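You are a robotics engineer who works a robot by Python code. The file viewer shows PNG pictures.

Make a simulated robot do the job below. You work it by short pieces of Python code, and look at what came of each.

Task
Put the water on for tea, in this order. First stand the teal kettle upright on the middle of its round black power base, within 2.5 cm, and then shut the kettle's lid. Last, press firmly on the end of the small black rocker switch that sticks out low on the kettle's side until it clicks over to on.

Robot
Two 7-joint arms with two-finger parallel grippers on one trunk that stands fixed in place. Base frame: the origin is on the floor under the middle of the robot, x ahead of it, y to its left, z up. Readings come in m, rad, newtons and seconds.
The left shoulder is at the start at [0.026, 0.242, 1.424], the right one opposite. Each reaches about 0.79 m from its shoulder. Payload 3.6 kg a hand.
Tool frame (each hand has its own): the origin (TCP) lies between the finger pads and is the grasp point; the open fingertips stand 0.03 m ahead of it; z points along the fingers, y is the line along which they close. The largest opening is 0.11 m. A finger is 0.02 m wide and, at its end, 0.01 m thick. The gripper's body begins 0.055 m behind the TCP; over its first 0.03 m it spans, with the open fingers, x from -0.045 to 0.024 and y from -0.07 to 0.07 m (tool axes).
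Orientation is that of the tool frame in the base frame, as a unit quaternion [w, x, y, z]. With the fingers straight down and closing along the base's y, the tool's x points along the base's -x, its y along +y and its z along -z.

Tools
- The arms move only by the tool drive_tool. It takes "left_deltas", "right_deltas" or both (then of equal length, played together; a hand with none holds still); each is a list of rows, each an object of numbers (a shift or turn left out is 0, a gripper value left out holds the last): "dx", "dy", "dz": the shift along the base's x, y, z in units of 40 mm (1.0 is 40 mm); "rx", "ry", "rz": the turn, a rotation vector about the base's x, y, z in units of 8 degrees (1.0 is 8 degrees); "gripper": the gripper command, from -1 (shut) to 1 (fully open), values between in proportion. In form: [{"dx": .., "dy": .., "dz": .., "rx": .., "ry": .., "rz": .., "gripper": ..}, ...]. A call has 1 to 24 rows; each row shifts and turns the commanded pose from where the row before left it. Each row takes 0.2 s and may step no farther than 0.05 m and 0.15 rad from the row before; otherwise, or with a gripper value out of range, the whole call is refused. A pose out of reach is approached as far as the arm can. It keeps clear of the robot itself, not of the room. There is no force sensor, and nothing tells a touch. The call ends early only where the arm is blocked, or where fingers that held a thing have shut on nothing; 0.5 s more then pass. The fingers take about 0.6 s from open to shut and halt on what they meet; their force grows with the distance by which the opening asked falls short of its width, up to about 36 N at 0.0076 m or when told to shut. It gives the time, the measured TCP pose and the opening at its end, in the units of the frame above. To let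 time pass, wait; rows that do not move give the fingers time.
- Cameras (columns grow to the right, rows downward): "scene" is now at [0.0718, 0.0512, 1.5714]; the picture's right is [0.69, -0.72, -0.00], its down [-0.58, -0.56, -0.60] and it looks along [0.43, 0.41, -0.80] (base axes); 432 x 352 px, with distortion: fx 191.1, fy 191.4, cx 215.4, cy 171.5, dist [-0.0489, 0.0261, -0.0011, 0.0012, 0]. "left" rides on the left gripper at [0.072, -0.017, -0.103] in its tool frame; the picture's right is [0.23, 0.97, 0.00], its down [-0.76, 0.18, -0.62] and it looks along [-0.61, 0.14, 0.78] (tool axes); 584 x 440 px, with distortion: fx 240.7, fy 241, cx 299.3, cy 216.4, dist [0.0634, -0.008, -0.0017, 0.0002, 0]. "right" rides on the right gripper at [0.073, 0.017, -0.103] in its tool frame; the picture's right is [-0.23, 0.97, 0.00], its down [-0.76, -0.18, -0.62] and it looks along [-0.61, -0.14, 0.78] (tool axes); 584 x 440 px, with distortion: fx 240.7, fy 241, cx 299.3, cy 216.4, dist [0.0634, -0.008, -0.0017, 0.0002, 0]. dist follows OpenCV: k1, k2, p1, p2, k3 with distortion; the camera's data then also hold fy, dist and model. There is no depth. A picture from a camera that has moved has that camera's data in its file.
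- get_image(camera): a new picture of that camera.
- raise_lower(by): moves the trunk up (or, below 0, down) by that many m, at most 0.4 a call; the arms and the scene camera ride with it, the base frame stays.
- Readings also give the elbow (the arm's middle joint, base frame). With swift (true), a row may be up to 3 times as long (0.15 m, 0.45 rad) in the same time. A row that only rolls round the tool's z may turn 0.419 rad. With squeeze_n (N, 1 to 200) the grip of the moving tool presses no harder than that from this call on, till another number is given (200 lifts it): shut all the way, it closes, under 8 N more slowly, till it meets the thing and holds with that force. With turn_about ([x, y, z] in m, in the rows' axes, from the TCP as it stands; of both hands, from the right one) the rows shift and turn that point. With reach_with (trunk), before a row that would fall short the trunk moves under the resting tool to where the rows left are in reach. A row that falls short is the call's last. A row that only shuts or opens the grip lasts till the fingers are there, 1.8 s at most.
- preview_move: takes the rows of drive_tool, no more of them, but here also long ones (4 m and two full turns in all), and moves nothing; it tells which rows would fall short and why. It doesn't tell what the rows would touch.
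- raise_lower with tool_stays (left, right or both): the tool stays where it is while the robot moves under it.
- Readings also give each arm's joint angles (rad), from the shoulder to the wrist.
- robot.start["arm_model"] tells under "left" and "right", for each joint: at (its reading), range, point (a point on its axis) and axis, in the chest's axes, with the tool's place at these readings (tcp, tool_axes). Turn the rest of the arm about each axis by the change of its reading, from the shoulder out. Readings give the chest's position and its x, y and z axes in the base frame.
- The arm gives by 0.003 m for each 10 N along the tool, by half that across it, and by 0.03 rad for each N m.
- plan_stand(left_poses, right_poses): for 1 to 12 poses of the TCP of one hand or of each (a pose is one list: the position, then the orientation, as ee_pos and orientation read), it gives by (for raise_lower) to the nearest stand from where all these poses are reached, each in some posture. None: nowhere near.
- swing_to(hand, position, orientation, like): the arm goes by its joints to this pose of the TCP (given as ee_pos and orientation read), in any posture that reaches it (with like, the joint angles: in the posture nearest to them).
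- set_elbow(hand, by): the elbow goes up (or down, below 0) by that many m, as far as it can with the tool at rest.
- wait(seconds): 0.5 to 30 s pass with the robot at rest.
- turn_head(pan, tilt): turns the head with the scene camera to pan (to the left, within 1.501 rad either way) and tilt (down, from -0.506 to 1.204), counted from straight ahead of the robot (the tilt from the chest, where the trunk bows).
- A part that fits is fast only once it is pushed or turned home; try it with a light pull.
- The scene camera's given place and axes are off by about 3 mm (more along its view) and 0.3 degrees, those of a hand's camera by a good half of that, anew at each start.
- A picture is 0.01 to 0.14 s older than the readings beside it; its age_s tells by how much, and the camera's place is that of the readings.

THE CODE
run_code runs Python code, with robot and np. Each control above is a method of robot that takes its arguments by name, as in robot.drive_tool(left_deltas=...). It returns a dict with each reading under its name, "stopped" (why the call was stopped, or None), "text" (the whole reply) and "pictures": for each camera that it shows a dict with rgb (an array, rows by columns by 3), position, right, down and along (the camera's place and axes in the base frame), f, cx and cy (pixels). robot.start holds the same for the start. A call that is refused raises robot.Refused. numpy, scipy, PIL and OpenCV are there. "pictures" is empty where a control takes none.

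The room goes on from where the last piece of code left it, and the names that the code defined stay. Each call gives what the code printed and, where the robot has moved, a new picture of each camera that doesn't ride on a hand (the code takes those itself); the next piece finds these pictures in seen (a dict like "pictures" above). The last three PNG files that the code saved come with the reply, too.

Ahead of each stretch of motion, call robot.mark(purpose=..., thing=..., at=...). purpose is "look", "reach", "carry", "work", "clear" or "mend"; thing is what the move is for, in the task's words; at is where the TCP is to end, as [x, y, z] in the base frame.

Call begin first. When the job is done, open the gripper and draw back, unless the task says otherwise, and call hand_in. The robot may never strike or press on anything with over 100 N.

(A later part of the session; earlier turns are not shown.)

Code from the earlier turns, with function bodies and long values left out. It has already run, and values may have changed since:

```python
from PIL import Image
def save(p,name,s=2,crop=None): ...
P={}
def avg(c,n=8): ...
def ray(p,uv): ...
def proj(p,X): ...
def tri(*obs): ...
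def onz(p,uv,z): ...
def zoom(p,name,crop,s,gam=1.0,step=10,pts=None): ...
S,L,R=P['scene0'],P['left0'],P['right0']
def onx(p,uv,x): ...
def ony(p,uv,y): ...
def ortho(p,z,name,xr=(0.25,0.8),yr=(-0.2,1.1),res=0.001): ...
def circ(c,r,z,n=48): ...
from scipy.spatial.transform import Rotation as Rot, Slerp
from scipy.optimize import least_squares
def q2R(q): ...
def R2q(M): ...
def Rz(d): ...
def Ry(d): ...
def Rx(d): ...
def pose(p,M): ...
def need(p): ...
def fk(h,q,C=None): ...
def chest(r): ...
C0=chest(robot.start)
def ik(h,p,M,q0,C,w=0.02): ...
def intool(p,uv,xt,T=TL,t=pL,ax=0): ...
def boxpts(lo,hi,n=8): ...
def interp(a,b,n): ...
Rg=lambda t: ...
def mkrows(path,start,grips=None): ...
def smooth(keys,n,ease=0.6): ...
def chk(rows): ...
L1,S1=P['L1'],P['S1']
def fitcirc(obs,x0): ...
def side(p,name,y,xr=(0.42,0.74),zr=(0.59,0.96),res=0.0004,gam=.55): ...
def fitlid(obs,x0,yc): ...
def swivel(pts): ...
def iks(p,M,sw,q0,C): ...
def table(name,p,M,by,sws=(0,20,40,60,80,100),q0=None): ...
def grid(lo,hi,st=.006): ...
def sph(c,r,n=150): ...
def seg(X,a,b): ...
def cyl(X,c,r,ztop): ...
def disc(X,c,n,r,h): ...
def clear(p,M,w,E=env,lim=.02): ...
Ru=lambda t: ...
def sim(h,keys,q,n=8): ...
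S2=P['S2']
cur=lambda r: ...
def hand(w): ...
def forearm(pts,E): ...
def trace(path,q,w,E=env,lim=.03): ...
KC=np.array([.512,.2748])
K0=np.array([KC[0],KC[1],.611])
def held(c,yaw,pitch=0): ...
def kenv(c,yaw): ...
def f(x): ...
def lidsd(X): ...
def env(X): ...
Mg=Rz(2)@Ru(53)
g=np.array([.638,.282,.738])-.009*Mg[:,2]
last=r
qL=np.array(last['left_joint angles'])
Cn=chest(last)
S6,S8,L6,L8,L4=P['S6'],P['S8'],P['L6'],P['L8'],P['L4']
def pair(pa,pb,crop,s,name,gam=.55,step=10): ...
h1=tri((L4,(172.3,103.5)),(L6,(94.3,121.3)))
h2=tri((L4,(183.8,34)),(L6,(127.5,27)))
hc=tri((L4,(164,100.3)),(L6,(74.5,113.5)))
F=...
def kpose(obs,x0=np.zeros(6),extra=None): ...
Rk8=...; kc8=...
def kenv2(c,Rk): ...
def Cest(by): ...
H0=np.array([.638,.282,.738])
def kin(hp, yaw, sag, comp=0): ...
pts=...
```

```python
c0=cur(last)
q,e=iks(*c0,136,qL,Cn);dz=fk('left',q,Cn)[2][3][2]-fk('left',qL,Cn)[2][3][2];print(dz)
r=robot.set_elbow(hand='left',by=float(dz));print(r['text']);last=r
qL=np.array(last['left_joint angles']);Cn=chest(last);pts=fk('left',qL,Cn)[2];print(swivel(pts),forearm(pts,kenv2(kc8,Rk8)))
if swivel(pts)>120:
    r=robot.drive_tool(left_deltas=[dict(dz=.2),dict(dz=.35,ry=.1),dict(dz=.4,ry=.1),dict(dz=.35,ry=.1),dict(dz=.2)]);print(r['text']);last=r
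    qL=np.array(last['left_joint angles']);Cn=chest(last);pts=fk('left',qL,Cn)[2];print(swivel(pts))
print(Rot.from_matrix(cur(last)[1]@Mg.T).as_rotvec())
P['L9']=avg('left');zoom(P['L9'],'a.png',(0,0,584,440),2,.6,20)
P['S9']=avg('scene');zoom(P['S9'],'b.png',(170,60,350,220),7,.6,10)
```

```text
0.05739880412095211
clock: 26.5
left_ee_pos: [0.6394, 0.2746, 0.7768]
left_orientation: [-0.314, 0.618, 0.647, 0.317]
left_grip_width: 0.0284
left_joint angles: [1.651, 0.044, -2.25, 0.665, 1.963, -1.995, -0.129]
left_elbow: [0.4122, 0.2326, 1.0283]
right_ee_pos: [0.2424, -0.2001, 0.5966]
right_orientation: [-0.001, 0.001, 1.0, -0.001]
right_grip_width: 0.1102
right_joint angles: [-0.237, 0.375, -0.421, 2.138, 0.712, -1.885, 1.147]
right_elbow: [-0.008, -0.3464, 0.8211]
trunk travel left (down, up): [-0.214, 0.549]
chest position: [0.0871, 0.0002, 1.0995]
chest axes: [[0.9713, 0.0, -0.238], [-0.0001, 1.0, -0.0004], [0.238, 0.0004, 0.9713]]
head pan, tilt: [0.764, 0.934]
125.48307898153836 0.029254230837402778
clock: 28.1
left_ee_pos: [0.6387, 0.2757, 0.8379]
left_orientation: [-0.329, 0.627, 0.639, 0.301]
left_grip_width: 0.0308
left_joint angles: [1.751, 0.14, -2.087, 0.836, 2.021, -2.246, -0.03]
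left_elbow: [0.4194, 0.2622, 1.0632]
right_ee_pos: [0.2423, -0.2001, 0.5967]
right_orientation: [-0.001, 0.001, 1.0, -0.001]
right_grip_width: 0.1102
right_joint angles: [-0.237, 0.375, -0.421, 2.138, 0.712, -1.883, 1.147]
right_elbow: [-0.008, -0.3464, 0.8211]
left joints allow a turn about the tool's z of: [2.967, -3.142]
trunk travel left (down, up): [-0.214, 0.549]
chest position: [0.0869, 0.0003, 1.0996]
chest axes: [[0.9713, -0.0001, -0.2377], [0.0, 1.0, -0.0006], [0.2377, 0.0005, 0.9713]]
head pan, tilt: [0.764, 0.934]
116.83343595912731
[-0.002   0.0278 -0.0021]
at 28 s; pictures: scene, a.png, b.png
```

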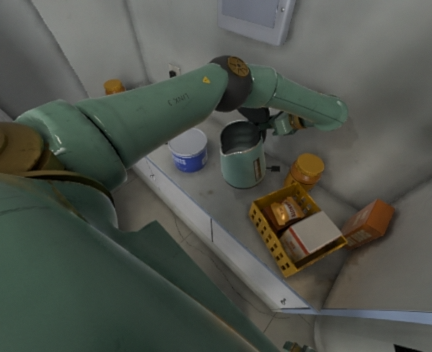

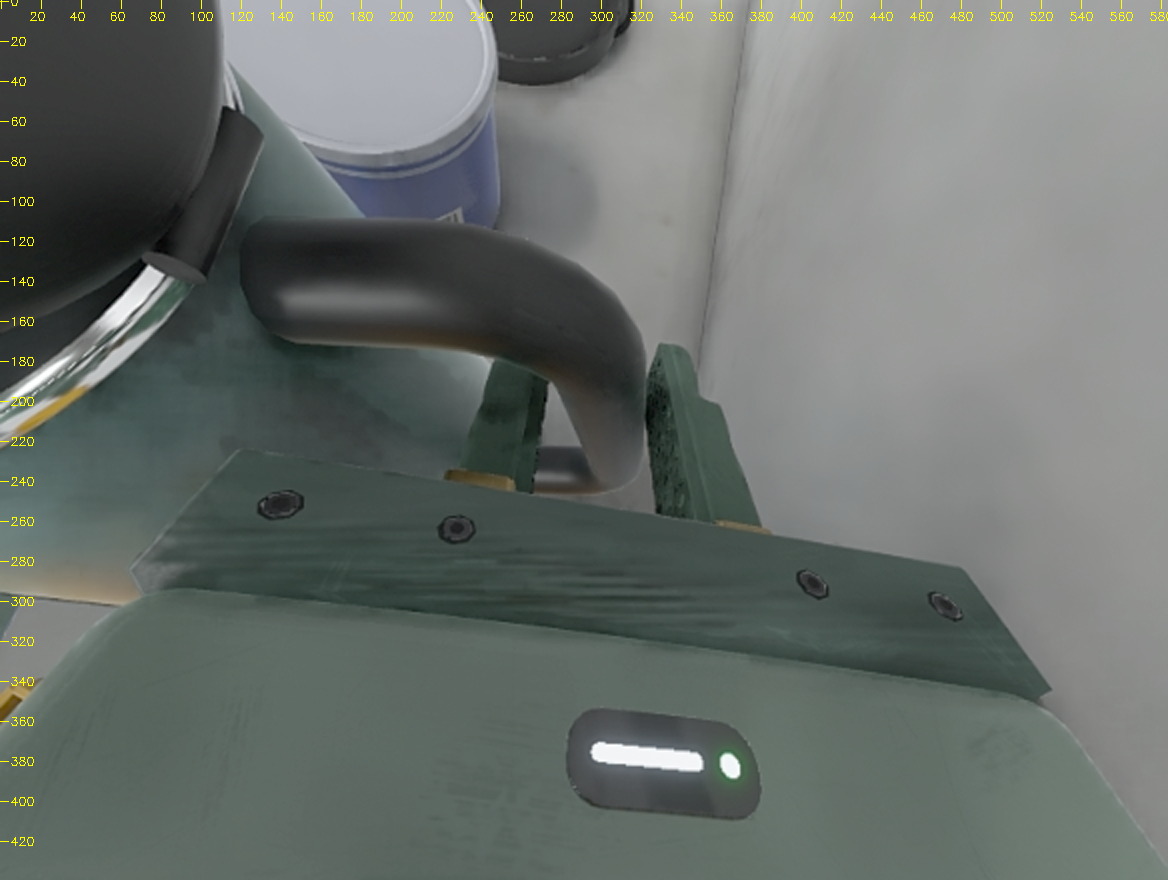

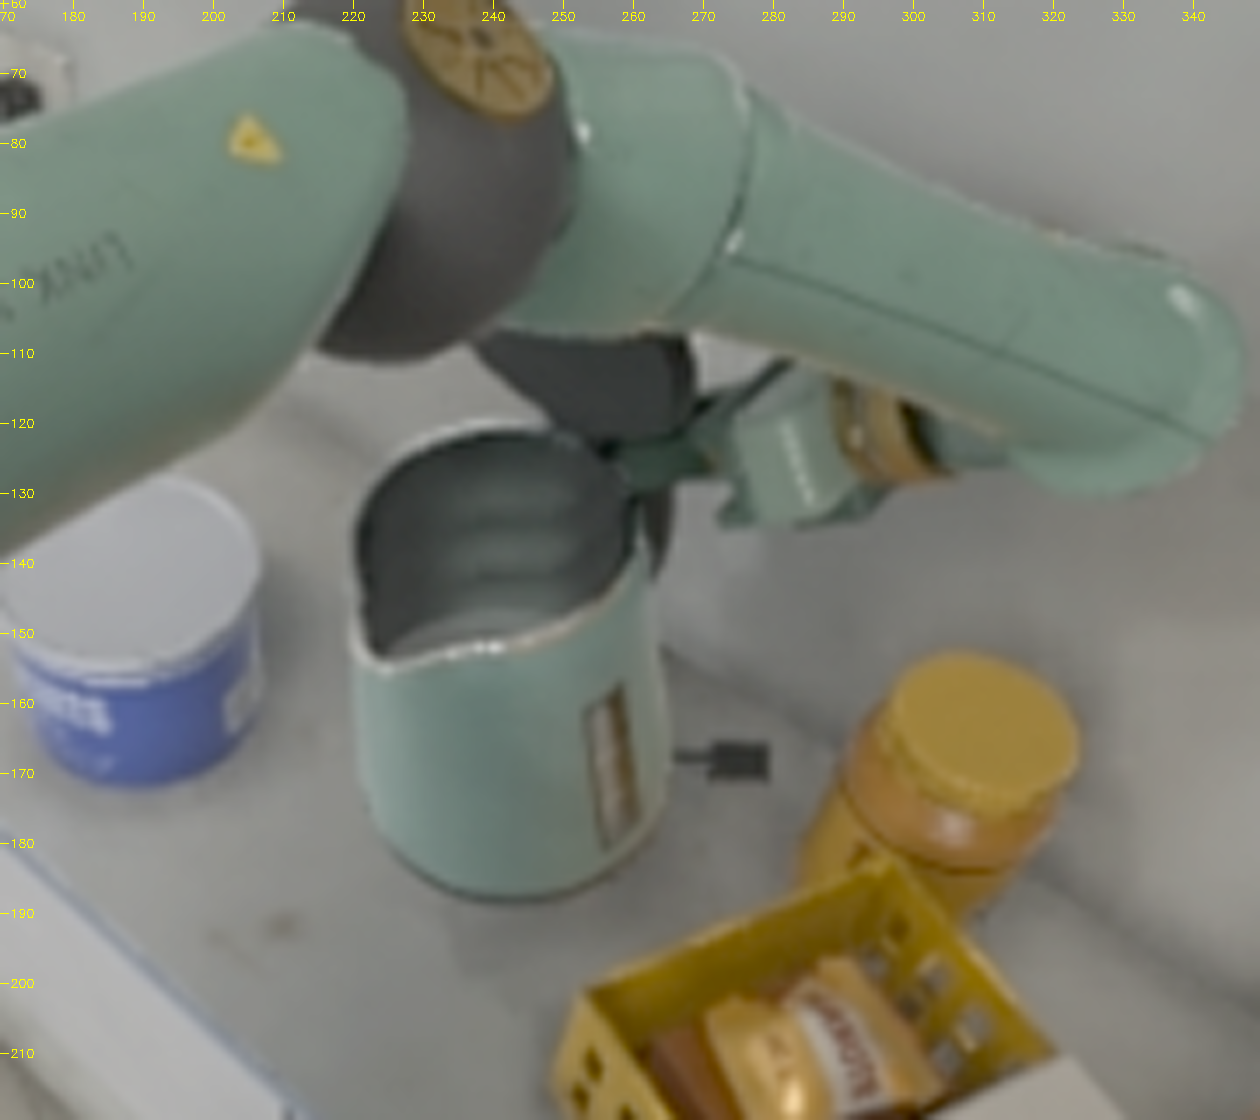

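```python
S9,L9=P['S9'],P['L9']
kc9,Rk9=kpose([(L9,F['h1'],(103,138.5),.3),(L9,F['h2'],(131.5,66),.3),(S9,F['spout'],(223,154),1),(S9,F['sw'],(275,168.2),1),(S9,F['gt'],(258.5,157),1),(S9,F['gl'],(253,160.5),1),(L9,F['hb'],(308,243),.1)])
print('bar point',Rk9@(H0-K0)+kc9, 'in tool',cur(last)[1].T@(Rk9@(H0-K0)+kc9-cur(last)[0]))
print(forearm(pts,kenv2(kc9,Rk9)))
zoom(S2,'a.png',(125,95,205,170),13,.5,5)
zoom(L,'b.png',(350,170,450,250),11,.45,10)
zoom(L9,'c.png',(230,0,340,60),10,.45,10)
print(robot.get_image(camera='left')['text'])
```

```text
centre [0.5414 0.2648 0.6816] ypr [ 1.8132 -9.8557 -3.8545] res [ 0.2 -0.1 -0.2 -0.   0.6 -0.4  0.2  0.1 -0.4 -0.  -0.1  0.5 -0.   0.2] lowest 0.6676619116574091
bar point [0.6434 0.2837 0.8275] in tool [-0.0034  0.0053  0.0124]
0.01292725191594686
taken
at 28 s; pictures: a.png, b.png, c.png
```

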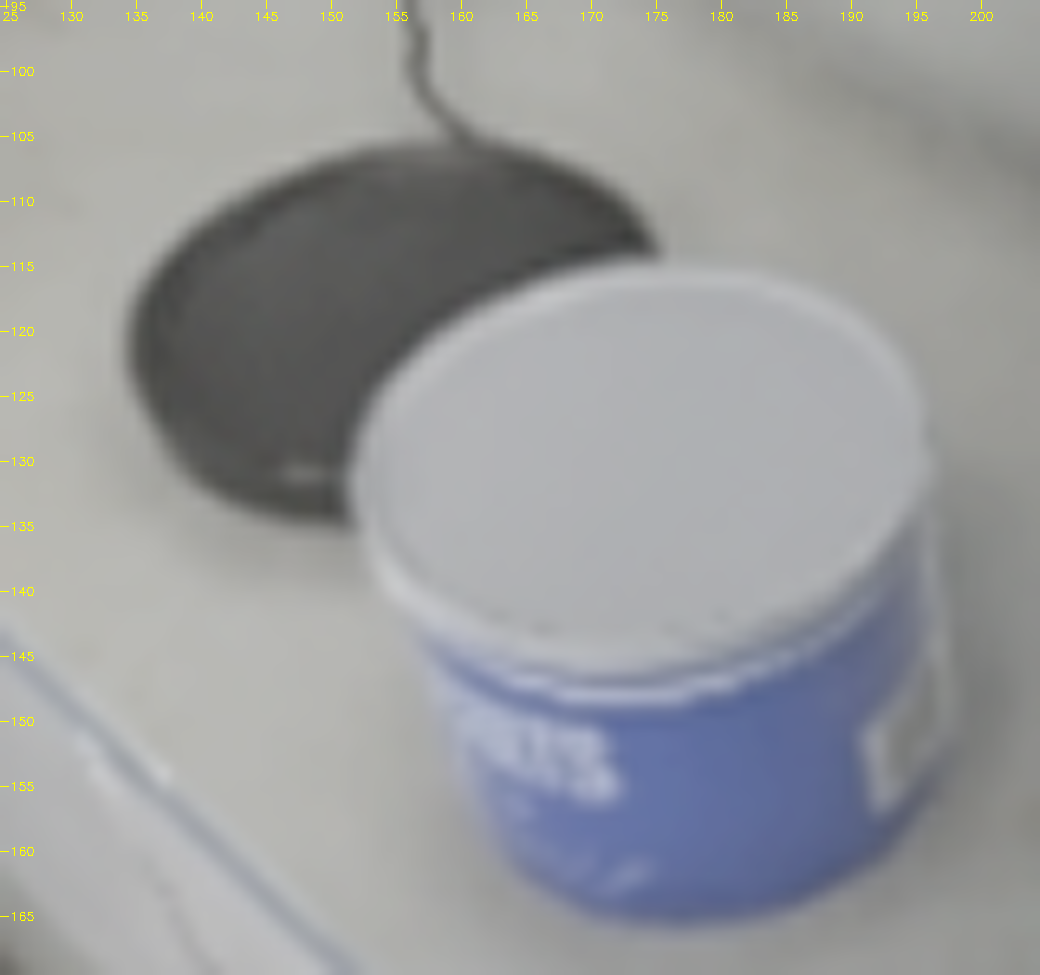

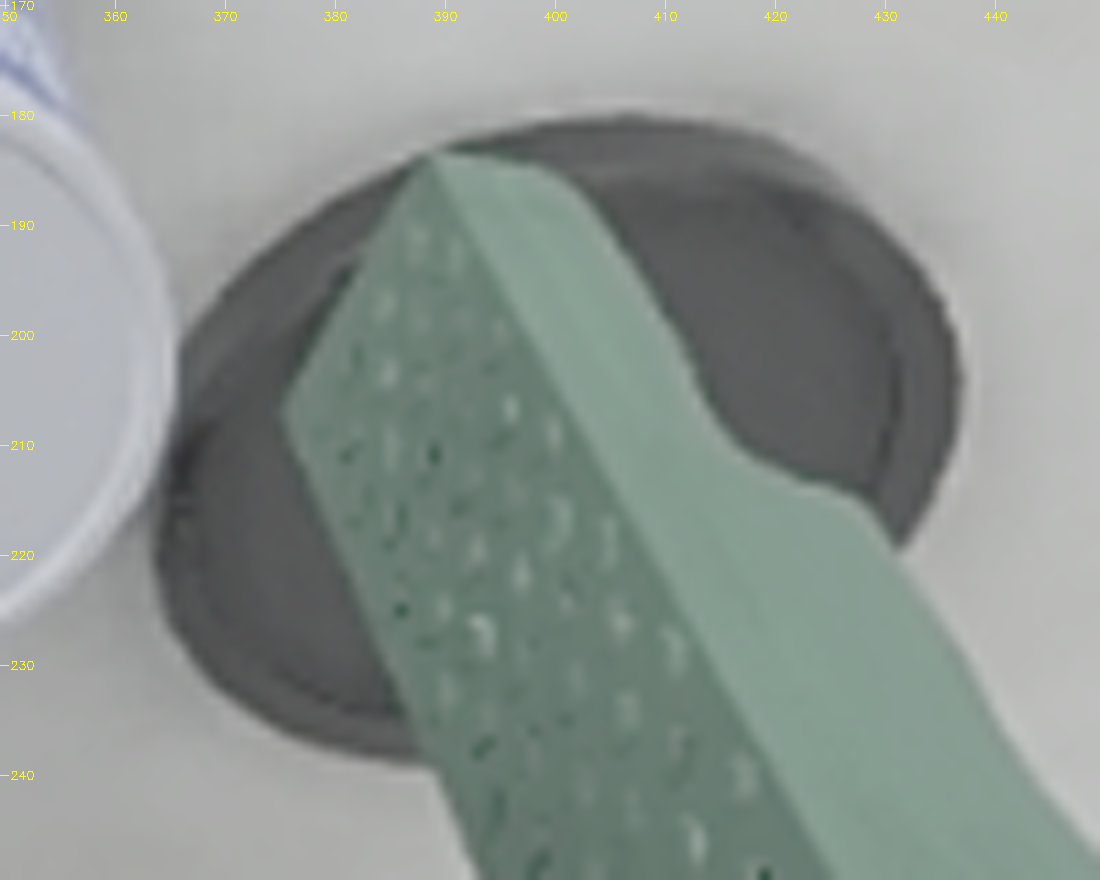

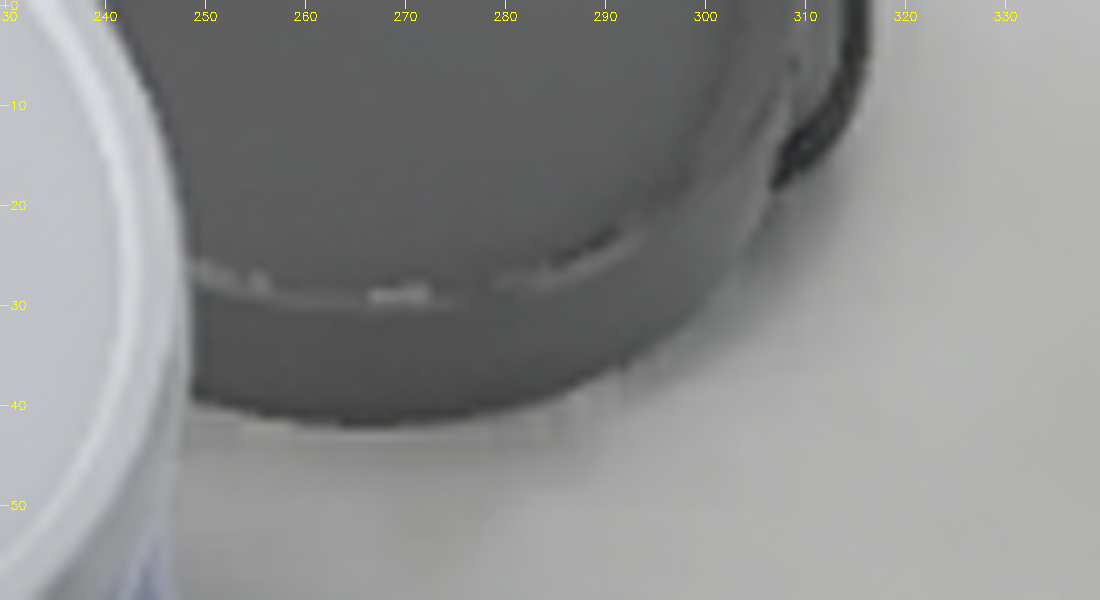

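```python
def fitz(obs,z,x0):
    s=least_squares(lambda x:[np.linalg.norm(onz(p,uv,z)[:2]-x[:2])-x[2] for p,uvs in obs for uv in uvs],x0);return s.x,np.abs(s.fun).max()
print('base foot',fitz([(L,[(366,200),(372,193.5),(380,187.5),(397,181),(407,180),(417,181.7),(424,185)]),(L9,[(250,39.8),(265,42.3),(280,40.7),(292,36.3),(302,28)])],.610,[.53,.71,.09]))
print('base top',fitcirc([(L,[(434,195),(437,204),(435,213),(432,219),(386,238.7),(376,236.7),(368,231.5),(364,223)]),(L9,[(250,27),(260,29.8),(270,29.7),(285,27.3),(293,23.5),(307.5,8)]),(L1,[(245,224),(262,235),(281,240),(294,237)])],[.53,.71,.63,.09]))
print('tin',fitcirc([(L1,[(248,191),(323,206),(315,225),(296,229),(266,217)]),(L,[(292,204),(365,202),(354,223),(327,232.5),(302,223)]),(L9,[(236,0),(246,17),(247,35),(232,58),(200,73),(170,75)])],[.49,.5,.7,.07]))
p9,M9=cur(last)
def held2(c,yaw,comp=0):
    Rr=Rz(yaw)@Ry(comp);return (np.array(c)+Rr@(p9-kc9),Rr@M9)
def kfrom(p,M): Rr=M@M9.T;return p+Rr@(kc9-p9),Rr@Rk9
KP=np.vstack([circ(KC,.077,.611,24),circ(KC,.079,.64,24),[[.57,.163,.628],[.591,.175,.628]],sph((.628,.281,.648),.02,30),sph((.638,.282,.75),.012,10)])-K0
TIN=np.array([.479,.492])
def room(X): return dict(wall=.733-X[:,0],tin=cyl(X,TIN,.078,.725),jar=cyl(X,np.array([.67,.1]),.047,.757),box=np.maximum.reduce([.695-X[:,0],.32-X[:,1],X[:,1]-.58,1.02-X[:,2]]))
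keys=[(p9,M9),held2([.552,.285,.745],-10),held2([.558,.345,.785],-22),held2([.553,.50,.79],-48),held2([.535,.675,.78],-73),held2([.529,.711,.745],-77)]
path=smooth(keys,24,.7)
q=qL
for i,(p,M) in enumerate(path):
    q,e=iks(p,M,max(116-1.2*i,95),q,Cn);pts=fk('left',q,Cn)[2];c,Rk=kfrom(p,M)
    print(p.round(3),q.round(2),round(e,3),'fa',round(forearm(pts,kenv2(c,Rk)),3),{k:round(float(v.min()),3) for k,v in room(KP@Rk.T+c).items() if v.min()<.06},clear(p,M,.03,room,.035))
rows=mkrows(path,(p9,M9));print(chk(rows),robot.preview_move(left_deltas=rows)['text'])
```

```text
base foot (array([0.5263, 0.7055, 0.0889]), np.float64(0.0013315249717970323))
base top (array([0.5262, 0.7056, 0.6316, 0.089 ]), np.float64(0.004201250320032782))
tin (array([0.4788, 0.4938, 0.723 , 0.0746]), np.float64(0.002794830453566058))
[0.64  0.276 0.845] [ 1.77  0.16 -2.07  0.87  2.01 -2.26 -0.03] 0.0 fa 0.011 {'jar': 0.04} {'body-wall': 0.03, 'wrist-wall': 0.032}
[0.642 0.276 0.854] [ 1.78  0.18 -2.05  0.9   2.   -2.28 -0.03] 0.0 fa 0.009 {'jar': 0.04} {'body-wall': 0.03, 'wrist-wall': 0.034}
[0.644 0.276 0.864] [ 1.79  0.19 -2.03  0.94  1.99 -2.3  -0.03] 0.0 fa 0.007 {'jar': 0.041} {'body-wall': 0.031}
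[0.646 0.277 0.876] [ 1.81  0.22 -2.    0.98  1.98 -2.32 -0.04] 0.0 fa 0.006 {'wall': 0.058, 'jar': 0.043} {'body-wall': 0.03}
[0.648 0.278 0.89 ] [ 1.84  0.25 -1.98  1.04  1.96 -2.34 -0.05] 0.0 fa 0.005 {'wall': 0.056, 'jar': 0.048} {'body-wall': 0.029}
[0.65  0.279 0.904] [ 1.86  0.28 -1.96  1.11  1.94 -2.35 -0.07] 0.0 fa 0.005 {'wall': 0.054, 'jar': 0.059} {'body-wall': 0.03}
[0.651 0.289 0.921] [ 1.9   0.35 -1.94  1.2   1.89 -2.34 -0.13] 0.0 fa 0.008 {'wall': 0.052, 'tin': 0.058} {'body-wall': 0.031}
[0.652 0.307 0.937] [ 1.93  0.43 -1.92  1.3   1.82 -2.3  -0.21] 0.0 fa 0.015 {'wall': 0.051, 'tin': 0.051} {'body-wall': 0.033}
[0.652 0.327 0.942] [ 1.94  0.52 -1.91  1.4   1.71 -2.22 -0.33] 0.0 fa 0.025 {'wall': 0.051, 'tin': 0.047} {'body-box': 0.029}
[0.649 0.349 0.944] [ 1.95  0.63 -1.91  1.51  1.59 -2.12 -0.45] 0.0 fa 0.036 {'wall': 0.054, 'tin': 0.049} {'body-box': 0.023}
[0.643 0.375 0.945] [ 1.97  0.75 -1.91  1.62  1.46 -2.   -0.59] 0.0 fa 0.05 {'tin': 0.05} {'body-box': 0.022}
[0.635 0.403 0.946] [ 1.98  0.88 -1.91  1.71  1.33 -1.86 -0.76] 0.0 fa 0.065 {'tin': 0.051} {'body-box': 0.032}
[0.627 0.432 0.946] [ 1.99  1.01 -1.92  1.78  1.21 -1.7  -0.94] 0.0 fa 0.077 {'tin': 0.051} {}
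[0.618 0.463 0.946] [ 2.01  1.14 -1.93  1.81  1.1  -1.53 -1.13] 0.0 fa 0.081 {'tin': 0.054} {}
[0.607 0.495 0.945] [ 2.03  1.26 -1.95  1.83  1.03 -1.35 -1.32] 0.0 fa 0.084 {} {}
[0.596 0.524 0.943] [ 2.04  1.36 -1.96  1.81  0.99 -1.17 -1.53] 0.0 fa 0.084 {} {}
[0.587 0.55  0.941] [ 2.03  1.45 -1.94  1.78  1.   -1.02 -1.73] 0.0 fa 0.084 {} {}
[0.579 0.57  0.939] [ 1.91  1.5  -1.81  1.75  1.04 -0.9  -1.92] 0.0 fa 0.084 {} {}
[0.574 0.585 0.936] [ 1.64  1.54 -1.54  1.71  1.09 -0.81 -2.09] 0.0 fa 0.084 {} {}
[0.57  0.596 0.93 ] [ 1.05  1.55 -0.95  1.67  1.12 -0.76 -2.19] 0.0 fa 0.084 {} {}
[0.567 0.604 0.922] [ 0.43  1.54 -0.35  1.65  1.14 -0.71 -2.26] 0.0 fa 0.084 {} {}
[0.565 0.61  0.913] [ 0.23  1.53 -0.16  1.62  1.16 -0.68 -2.32] 0.0 fa 0.084 {} {}
[0.563 0.615 0.907] [ 0.16  1.52 -0.09  1.6   1.17 -0.65 -2.37] 0.0 fa 0.084 {} {}
[0.562 0.619 0.901] [ 0.12  1.51 -0.07  1.59  1.18 -0.63 -2.41] 0.0 fa 0.084 {} {}
(np.float64(0.03353804723942675), np.float64(0.10465535365315032)) every row is in reach
at 28 s; pictures: scene
```

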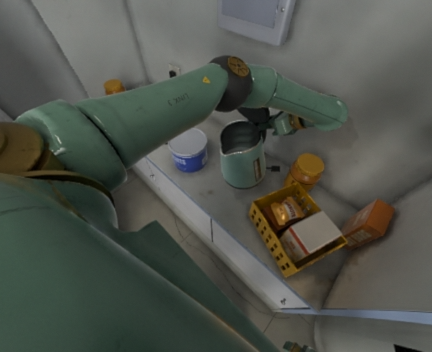

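```python
BC=np.array([.5263,.7055])
keys=[(p9,M9),held2([.557,.305,.745],-12),held2([.558,.37,.782],-25),held2([.548,.52,.787],-52),held2([.531,.68,.775],-75),held2([BC[0],BC[1],.71],-78)]
path=smooth(keys,24,.7)
q=qL;mn=[]
for i,(p,M) in enumerate(path):
    q,e=iks(p,M,max(116-1.0*i,95),q,Cn);pts=fk('left',q,Cn)[2];c,Rk=kfrom(p,M)
    mn.append([forearm(pts,kenv2(c,Rk)),min(v.min() for v in room(KP@Rk.T+c).values()),min(clear(p,M,.03,room,1).values())])
mn=np.array(mn);print(mn.T.round(3))
rows=mkrows(path,(p9,M9));pv=robot.preview_move(left_deltas=rows)['text'];print(chk(rows),pv)
if 'every row' in pv and mn[:,0].min()>.006 and mn[:,1].min()>.03 and mn[:,2].min()>.018:
    r=robot.drive_tool(left_deltas=rows);print(r['text']);last=r
    qL=np.array(last['left_joint angles']);Cn=chest(last)
    P['L10']=avg('left');zoom(P['L10'],'a.png',(0,0,584,440),2,.6,20)
    P['S10']=avg('scene');zoom(P['S10'],'b.png',(90,10,260,180),7,.6,10)
```

```text
[[0.011 0.01  0.01  0.01  0.011 0.013 0.017 0.023 0.033 0.045 0.058 0.073
  0.079 0.084 0.084 0.084 0.084 0.084 0.084 0.084 0.084 0.084 0.084 0.084]
 [0.04  0.042 0.044 0.048 0.051 0.048 0.039 0.039 0.044 0.045 0.047 0.048
  0.049 0.055 0.062 0.067 0.071 0.076 0.074 0.069 0.063 0.056 0.052 0.049]
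 [0.029 0.029 0.028 0.027 0.025 0.026 0.029 0.034 0.026 0.02  0.029 0.043
  0.059 0.068 0.078 0.085 0.091 0.097 0.103 0.112 0.12  0.127 0.133 0.132]]
(np.float64(0.038645377192084523), np.float64(0.11004908589077489)) every row is in reach
clock: 34.6
left_ee_pos: [0.5562, 0.6104, 0.866]
left_orientation: [-0.07, 0.89, 0.101, 0.44]
left_grip_width: 0.0317
left_joint angles: [1.84, 1.546, -1.97, 1.592, 0.962, -0.454, -2.199]
left_elbow: [0.1397, 0.5527, 1.0843]
right_ee_pos: [0.2422, -0.1996, 0.5967]
right_orientation: [-0.001, 0.001, 1.0, -0.002]
right_grip_width: 0.1102
right_joint angles: [-0.236, 0.375, -0.421, 2.136, 0.712, -1.881, 1.145]
right_elbow: [-0.008, -0.3464, 0.8211]
left joints allow a turn about the tool's z of: [0.698, -5.236]
trunk travel left (down, up): [-0.214, 0.549]
chest position: [0.0863, 0.0027, 1.1002]
chest axes: [[0.9714, -0.0004, -0.2373], [0.0, 1.0, -0.0017], [0.2373, 0.0016, 0.9714]]
head pan, tilt: [0.764, 0.934]
at 35 s; pictures: scene, a.png, b.png
```

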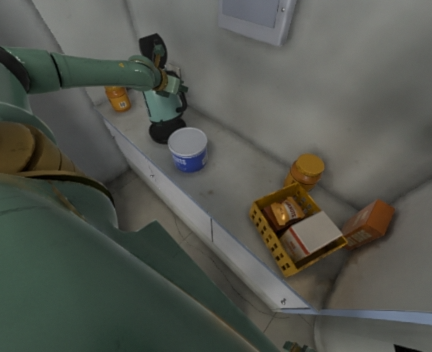

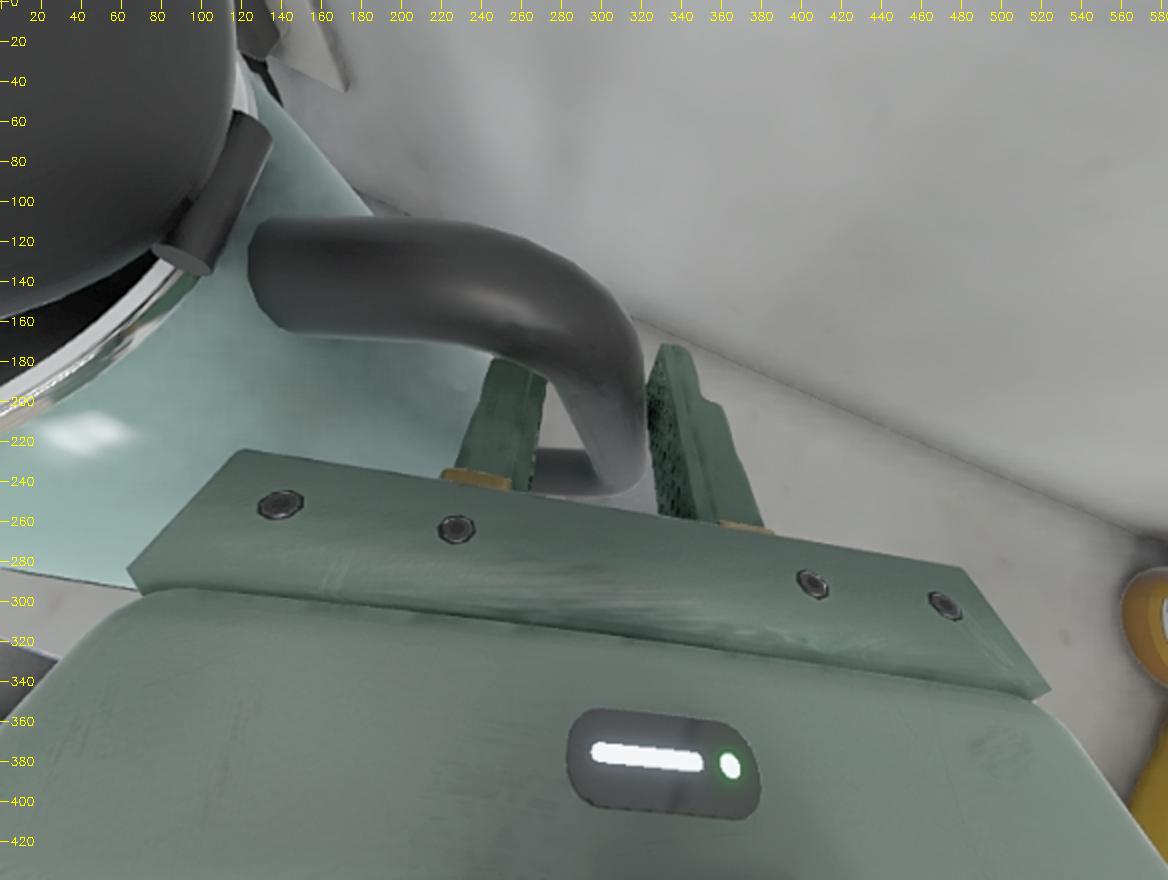

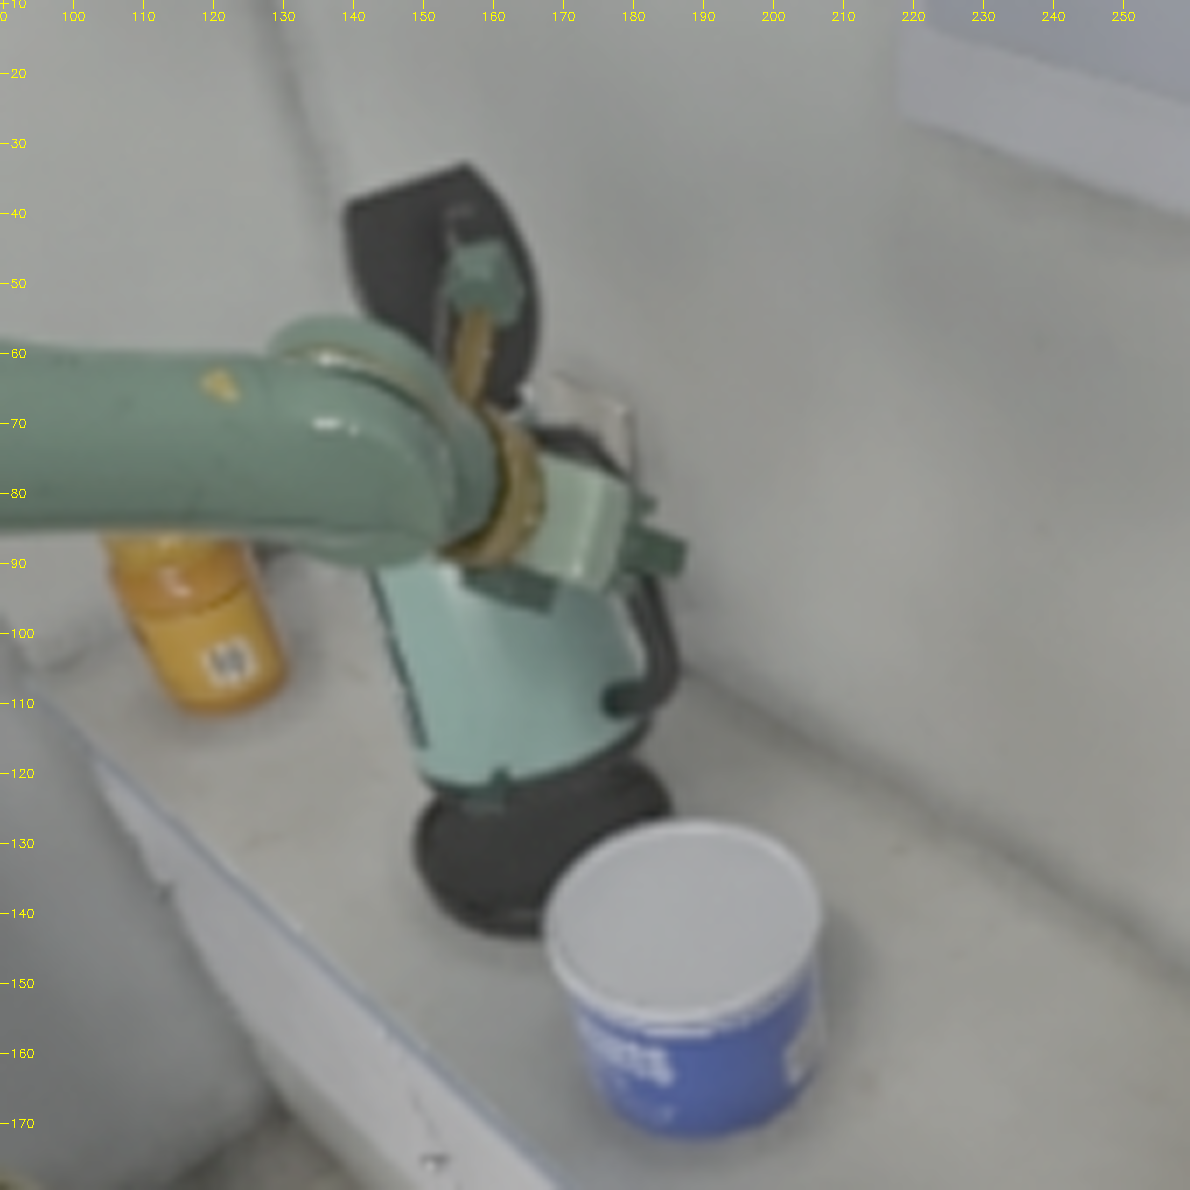

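```python
S10,L10=P['S10'],P['L10']
p10,M10=cur(last);c,Rk=kfrom(p10,M10);print(c,Rot.from_matrix(Rk).as_euler('ZYX',degrees=True))
KM=np.vstack([circ(KC,.076,.611),[[.57,.1627,.6324],[.5912,.1748,.631],[.5545,.2338,.917],[.552,.319,.917]],[[.638,.282,z] for z in np.arange(.67,.76,.01)],[[.59,.279,.637]]])-K0
ref=np.vstack([circ(BC,.089,.632),circ([.4788,.4938],.0746,.723)])
zoom(S10,'a.png',(125,25,215,165),8,.55,10,np.vstack([KM@Rk.T+c,ref]))
pair(L9,L10,(60,40,210,180),5,'b.png')
pair(L9,L10,(230,130,350,255),6,'c.png')
```

```text
[0.5247 0.7044 0.7105] [-76.0877  -9.408   -3.9305]
at 35 s; pictures: a.png, b.png, c.png
```

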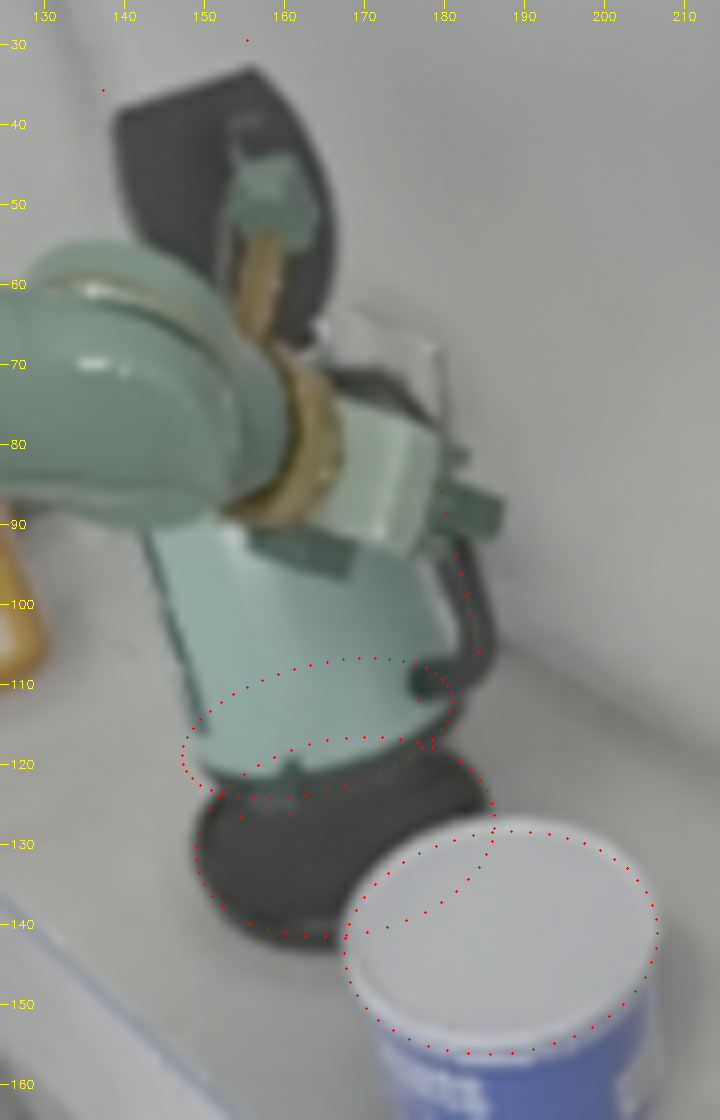

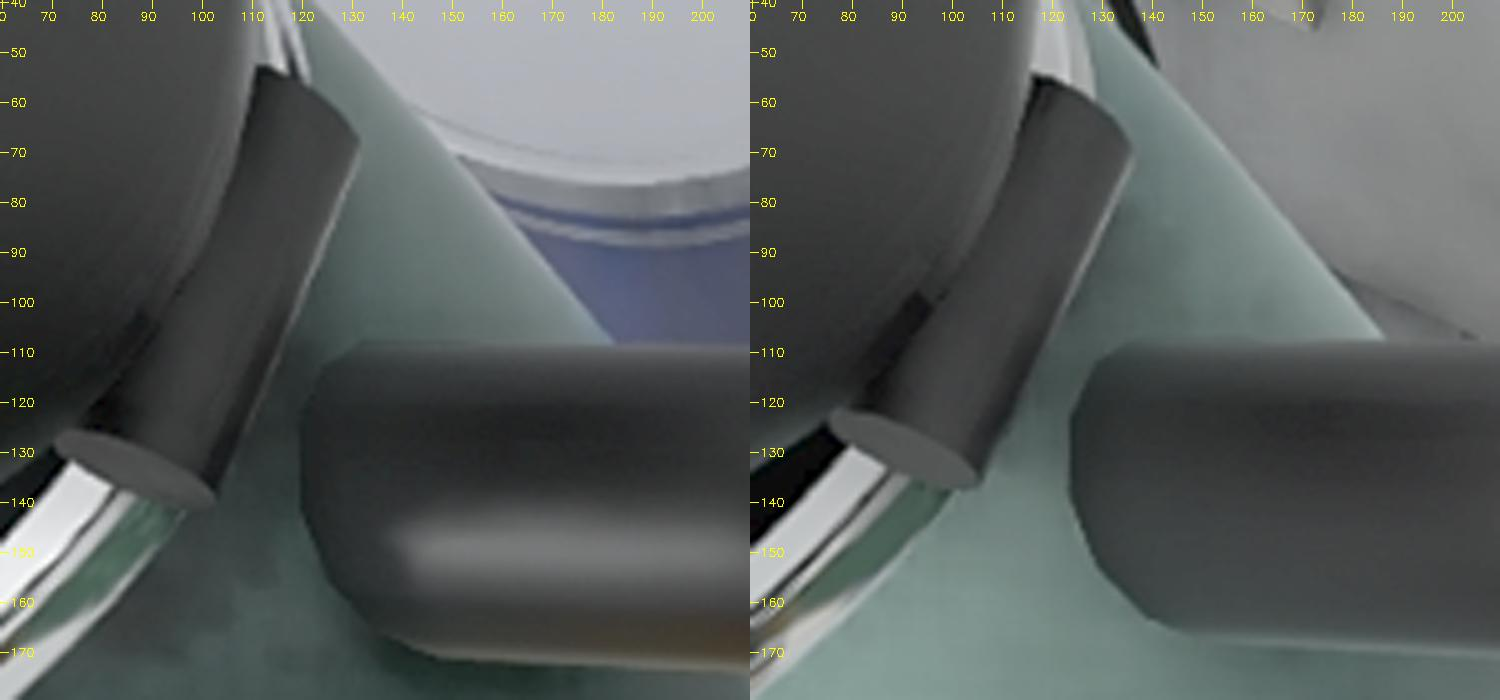

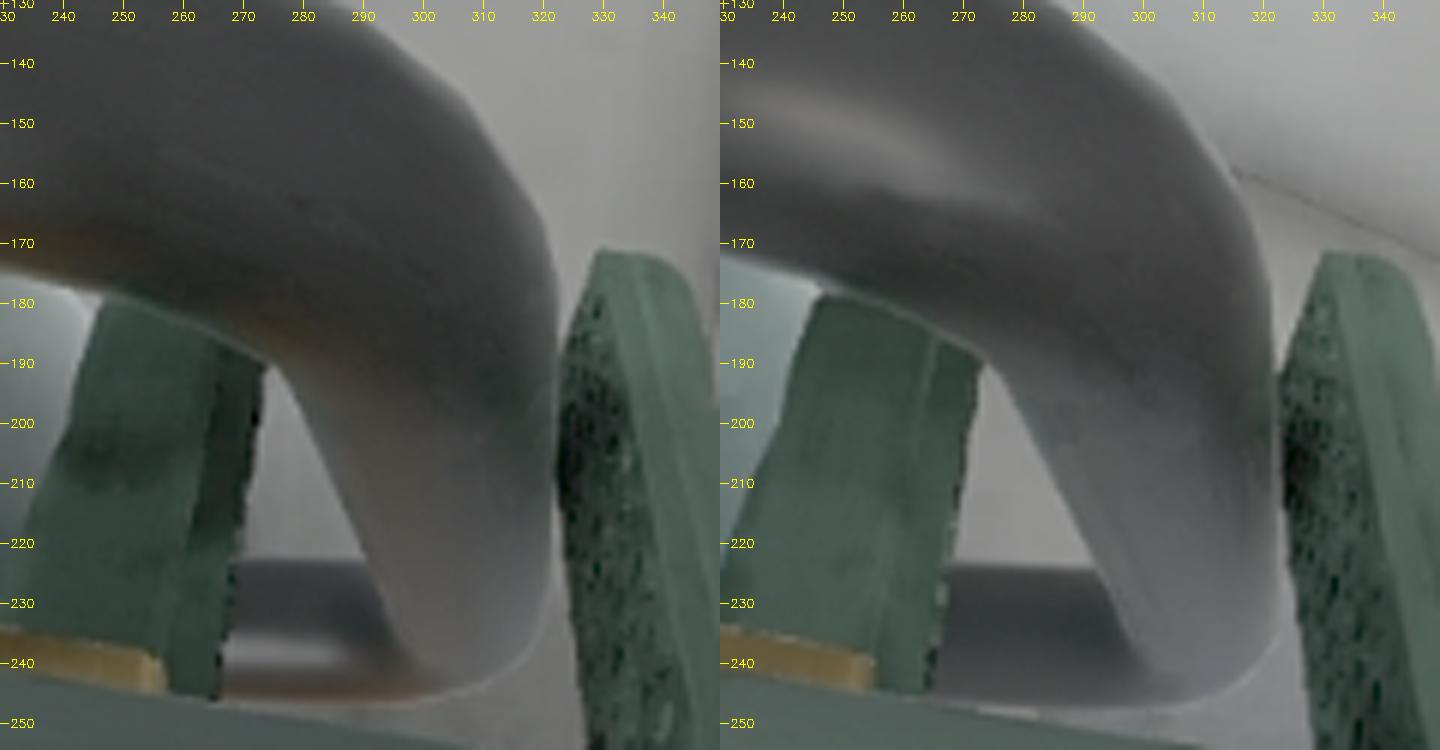

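```python
bias=np.array([0,-1.0])
x0=np.r_[c-K0,Rot.from_matrix(Rk).as_rotvec()]
# points on the handle, anchored in the previous picture
def anchor(uv,Xk):
    Xw=Rk9@(np.array(Xk)-K0)+kc9;o,d=ray(L9,uv);X=o+d*((Xw-o)@d);return Rk9.T@(X-kc9)+K0
ha=anchor((305,145),(.638,.285,.778));hb=anchor((308,245),(.64,.273,.65));hi=anchor((275,190),(.628,.274,.752))
obs=[(L10,F['h1'],(105.8,135),.5),(L10,F['h2'],(136,68),.5),(L10,ha,(303.5,145),.5),(L10,hb,(309,246),.7),(L10,hi,(274.5,190),.7),
     (S10,np.array([.5806,.169,.632]),np.array([158,124.5])-bias,1),(S10,np.array([.5545,.2338,.917]),np.array([139,38.3])-bias,.2),(S10,np.array([.552,.319,.917]),np.array([156,32.7])-bias,.2)]
kc10,Rk10=kpose(obs,x0)
bp=Rk10@(H0-K0)+kc10;print(bp,M10.T@(bp-p10))
zoom(S10,'a.png',(135,85,205,155),14,.5,10,np.vstack([KM@Rk10.T+kc10,ref]))
```

```text
centre [0.5288 0.7028 0.7069] ypr [-77.6372 -10.7907  -4.1218] res [ 0.4  0.2 -0.3 -0.4 -0.2  0.3  0.2  0.2 -0.1 -0.1 -0.   0.8 -0.3 -0.6
  0.  -0.7] lowest 0.6916802335721515
[0.5662 0.6084 0.8544] [-0.0036  0.0047  0.0143]
at 35 s; pictures: a.png
```

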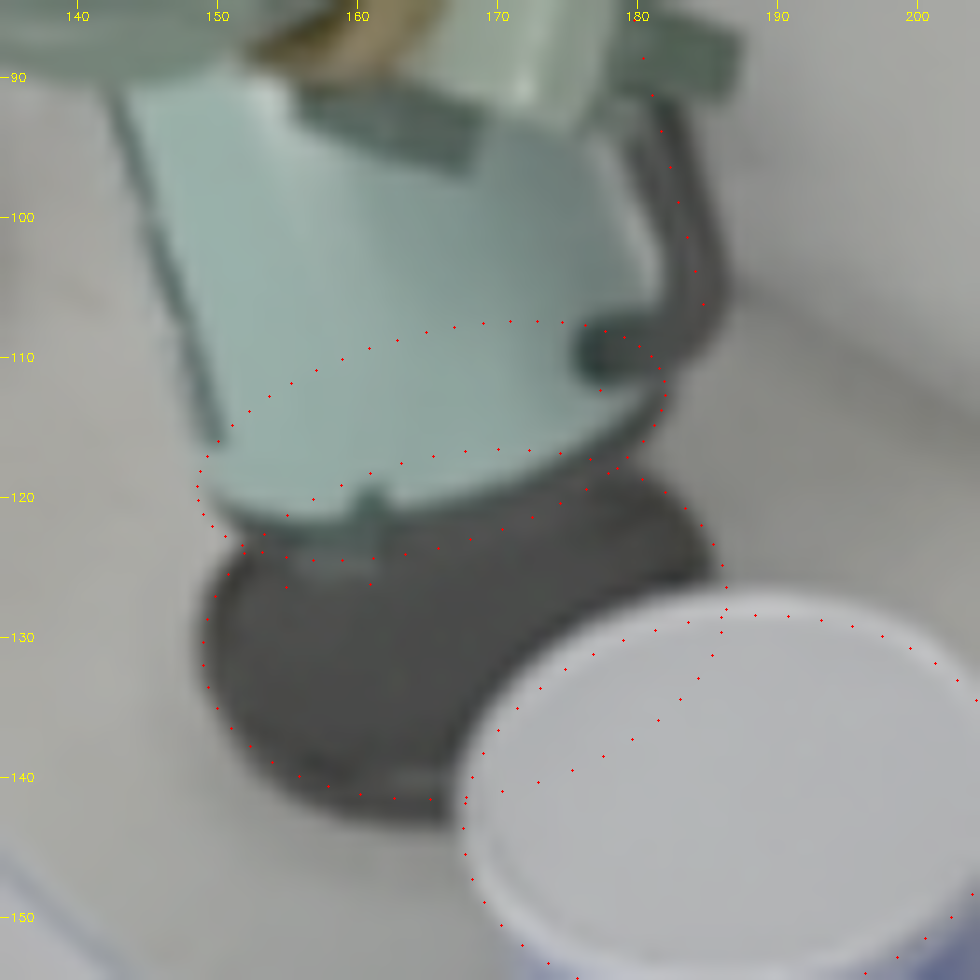

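```python
zb=.6295
up=Rk10[:,2];axis=np.cross(up,[0,0,1]);ang=np.arcsin(np.linalg.norm(axis));axis/=np.linalg.norm(axis)
Rfin=Rot.from_rotvec(axis*ang).as_matrix()@Rk10
u=np.r_[up[:2]/np.linalg.norm(up[:2]),0];cf=np.r_[BC,zb];edge=cf+.074*u
bt=M10.T@(bp-p10)
def stage(s):   # s=0 first touch, 1 upright
    Rt=Rot.from_rotvec(-axis*ang*(1-s)).as_matrix();b=edge+Rt@(cf+Rfin@(H0-K0)-edge)
    M=Rfin@Rx(4*s)@Ry(-2.5*s)@Rfin.T@M10
    return b-M@bt,M
s0=stage(0);print(s0[0],stage(1)[0])
path=[(p10+(s0[0]-p10)*np.array([min(1,1.4*a),min(1,1.4*a),a]),M10) for a in (.1,.3,.53,.73,.88,1.0)]+[stage(s) for s in (.2,.4,.6,.77,.91,1)]
for p,M in path[::3]+path[-1:]: print(p,clear(p,M,.055,room,.05))
rows=mkrows(path,(p10,M10));pv=robot.preview_move(left_deltas=rows)['text'];print(pv)
if 'every row' in pv:
    robot.mark(purpose='carry',thing='teal kettle',at=[float(v) for v in path[-1][0]])
    r=robot.drive_tool(left_deltas=rows);print(r['text']);last=r
    qL=np.array(last['left_joint angles']);Cn=chest(last)
    print(cur(last)[0]-path[-1][0],Rfin.T@Rot.from_matrix(cur(last)[1]@path[-1][1].T).as_rotvec())
    P['L11']=avg('left');zoom(P['L11'],'a.png',(0,0,584,440),2,.6,20)
    P['S11']=avg('scene');zoom(P['S11'],'b.png',(125,45,215,165),9,.55,10,np.vstack([KM@Rfin.T+cf,ref]))
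```

```text
[0.5539 0.6146 0.8034] [0.5486 0.586  0.7672]
[0.5559 0.611  0.8597] {}
[0.5539 0.6146 0.8203] {}
[0.5528 0.6083 0.7967] {}
[0.5498 0.592  0.7761] {'fing-tin': 0.046, 'body-tin': 0.045}
[0.5486 0.586  0.7672] {'fing-tin': 0.036, 'body-tin': 0.035}
every row is in reach
clock: 37.4
left_ee_pos: [0.5494, 0.5864, 0.7683]
left_orientation: [-0.064, 0.87, 0.106, 0.477]
left_grip_width: 0.0243
left_joint angles: [1.319, 1.417, -1.768, 1.522, -0.192, -0.386, -1.021]
left_elbow: [0.1693, 0.5477, 1.0551]
right_ee_pos: [0.242, -0.1999, 0.5965]
right_orientation: [0.0, 0.001, 1.0, -0.001]
right_grip_width: 0.1102
right_joint angles: [-0.236, 0.375, -0.421, 2.136, 0.712, -1.881, 1.145]
right_elbow: [-0.008, -0.3464, 0.8211]
left joints allow a turn about the tool's z of: [2.443, -6.283]
trunk travel left (down, up): [-0.213, 0.55]
chest position: [0.0854, 0.0017, 1.1005]
chest axes: [[0.9716, -0.0001, -0.2368], [-0.0001, 1.0, -0.001], [0.2368, 0.001, 0.9716]]
head pan, tilt: [0.764, 0.934]
[0.0008 0.0004 0.0011] [0.0126 0.021  0.005 ]
at 37 s; pictures: scene, a.png, b.png
```

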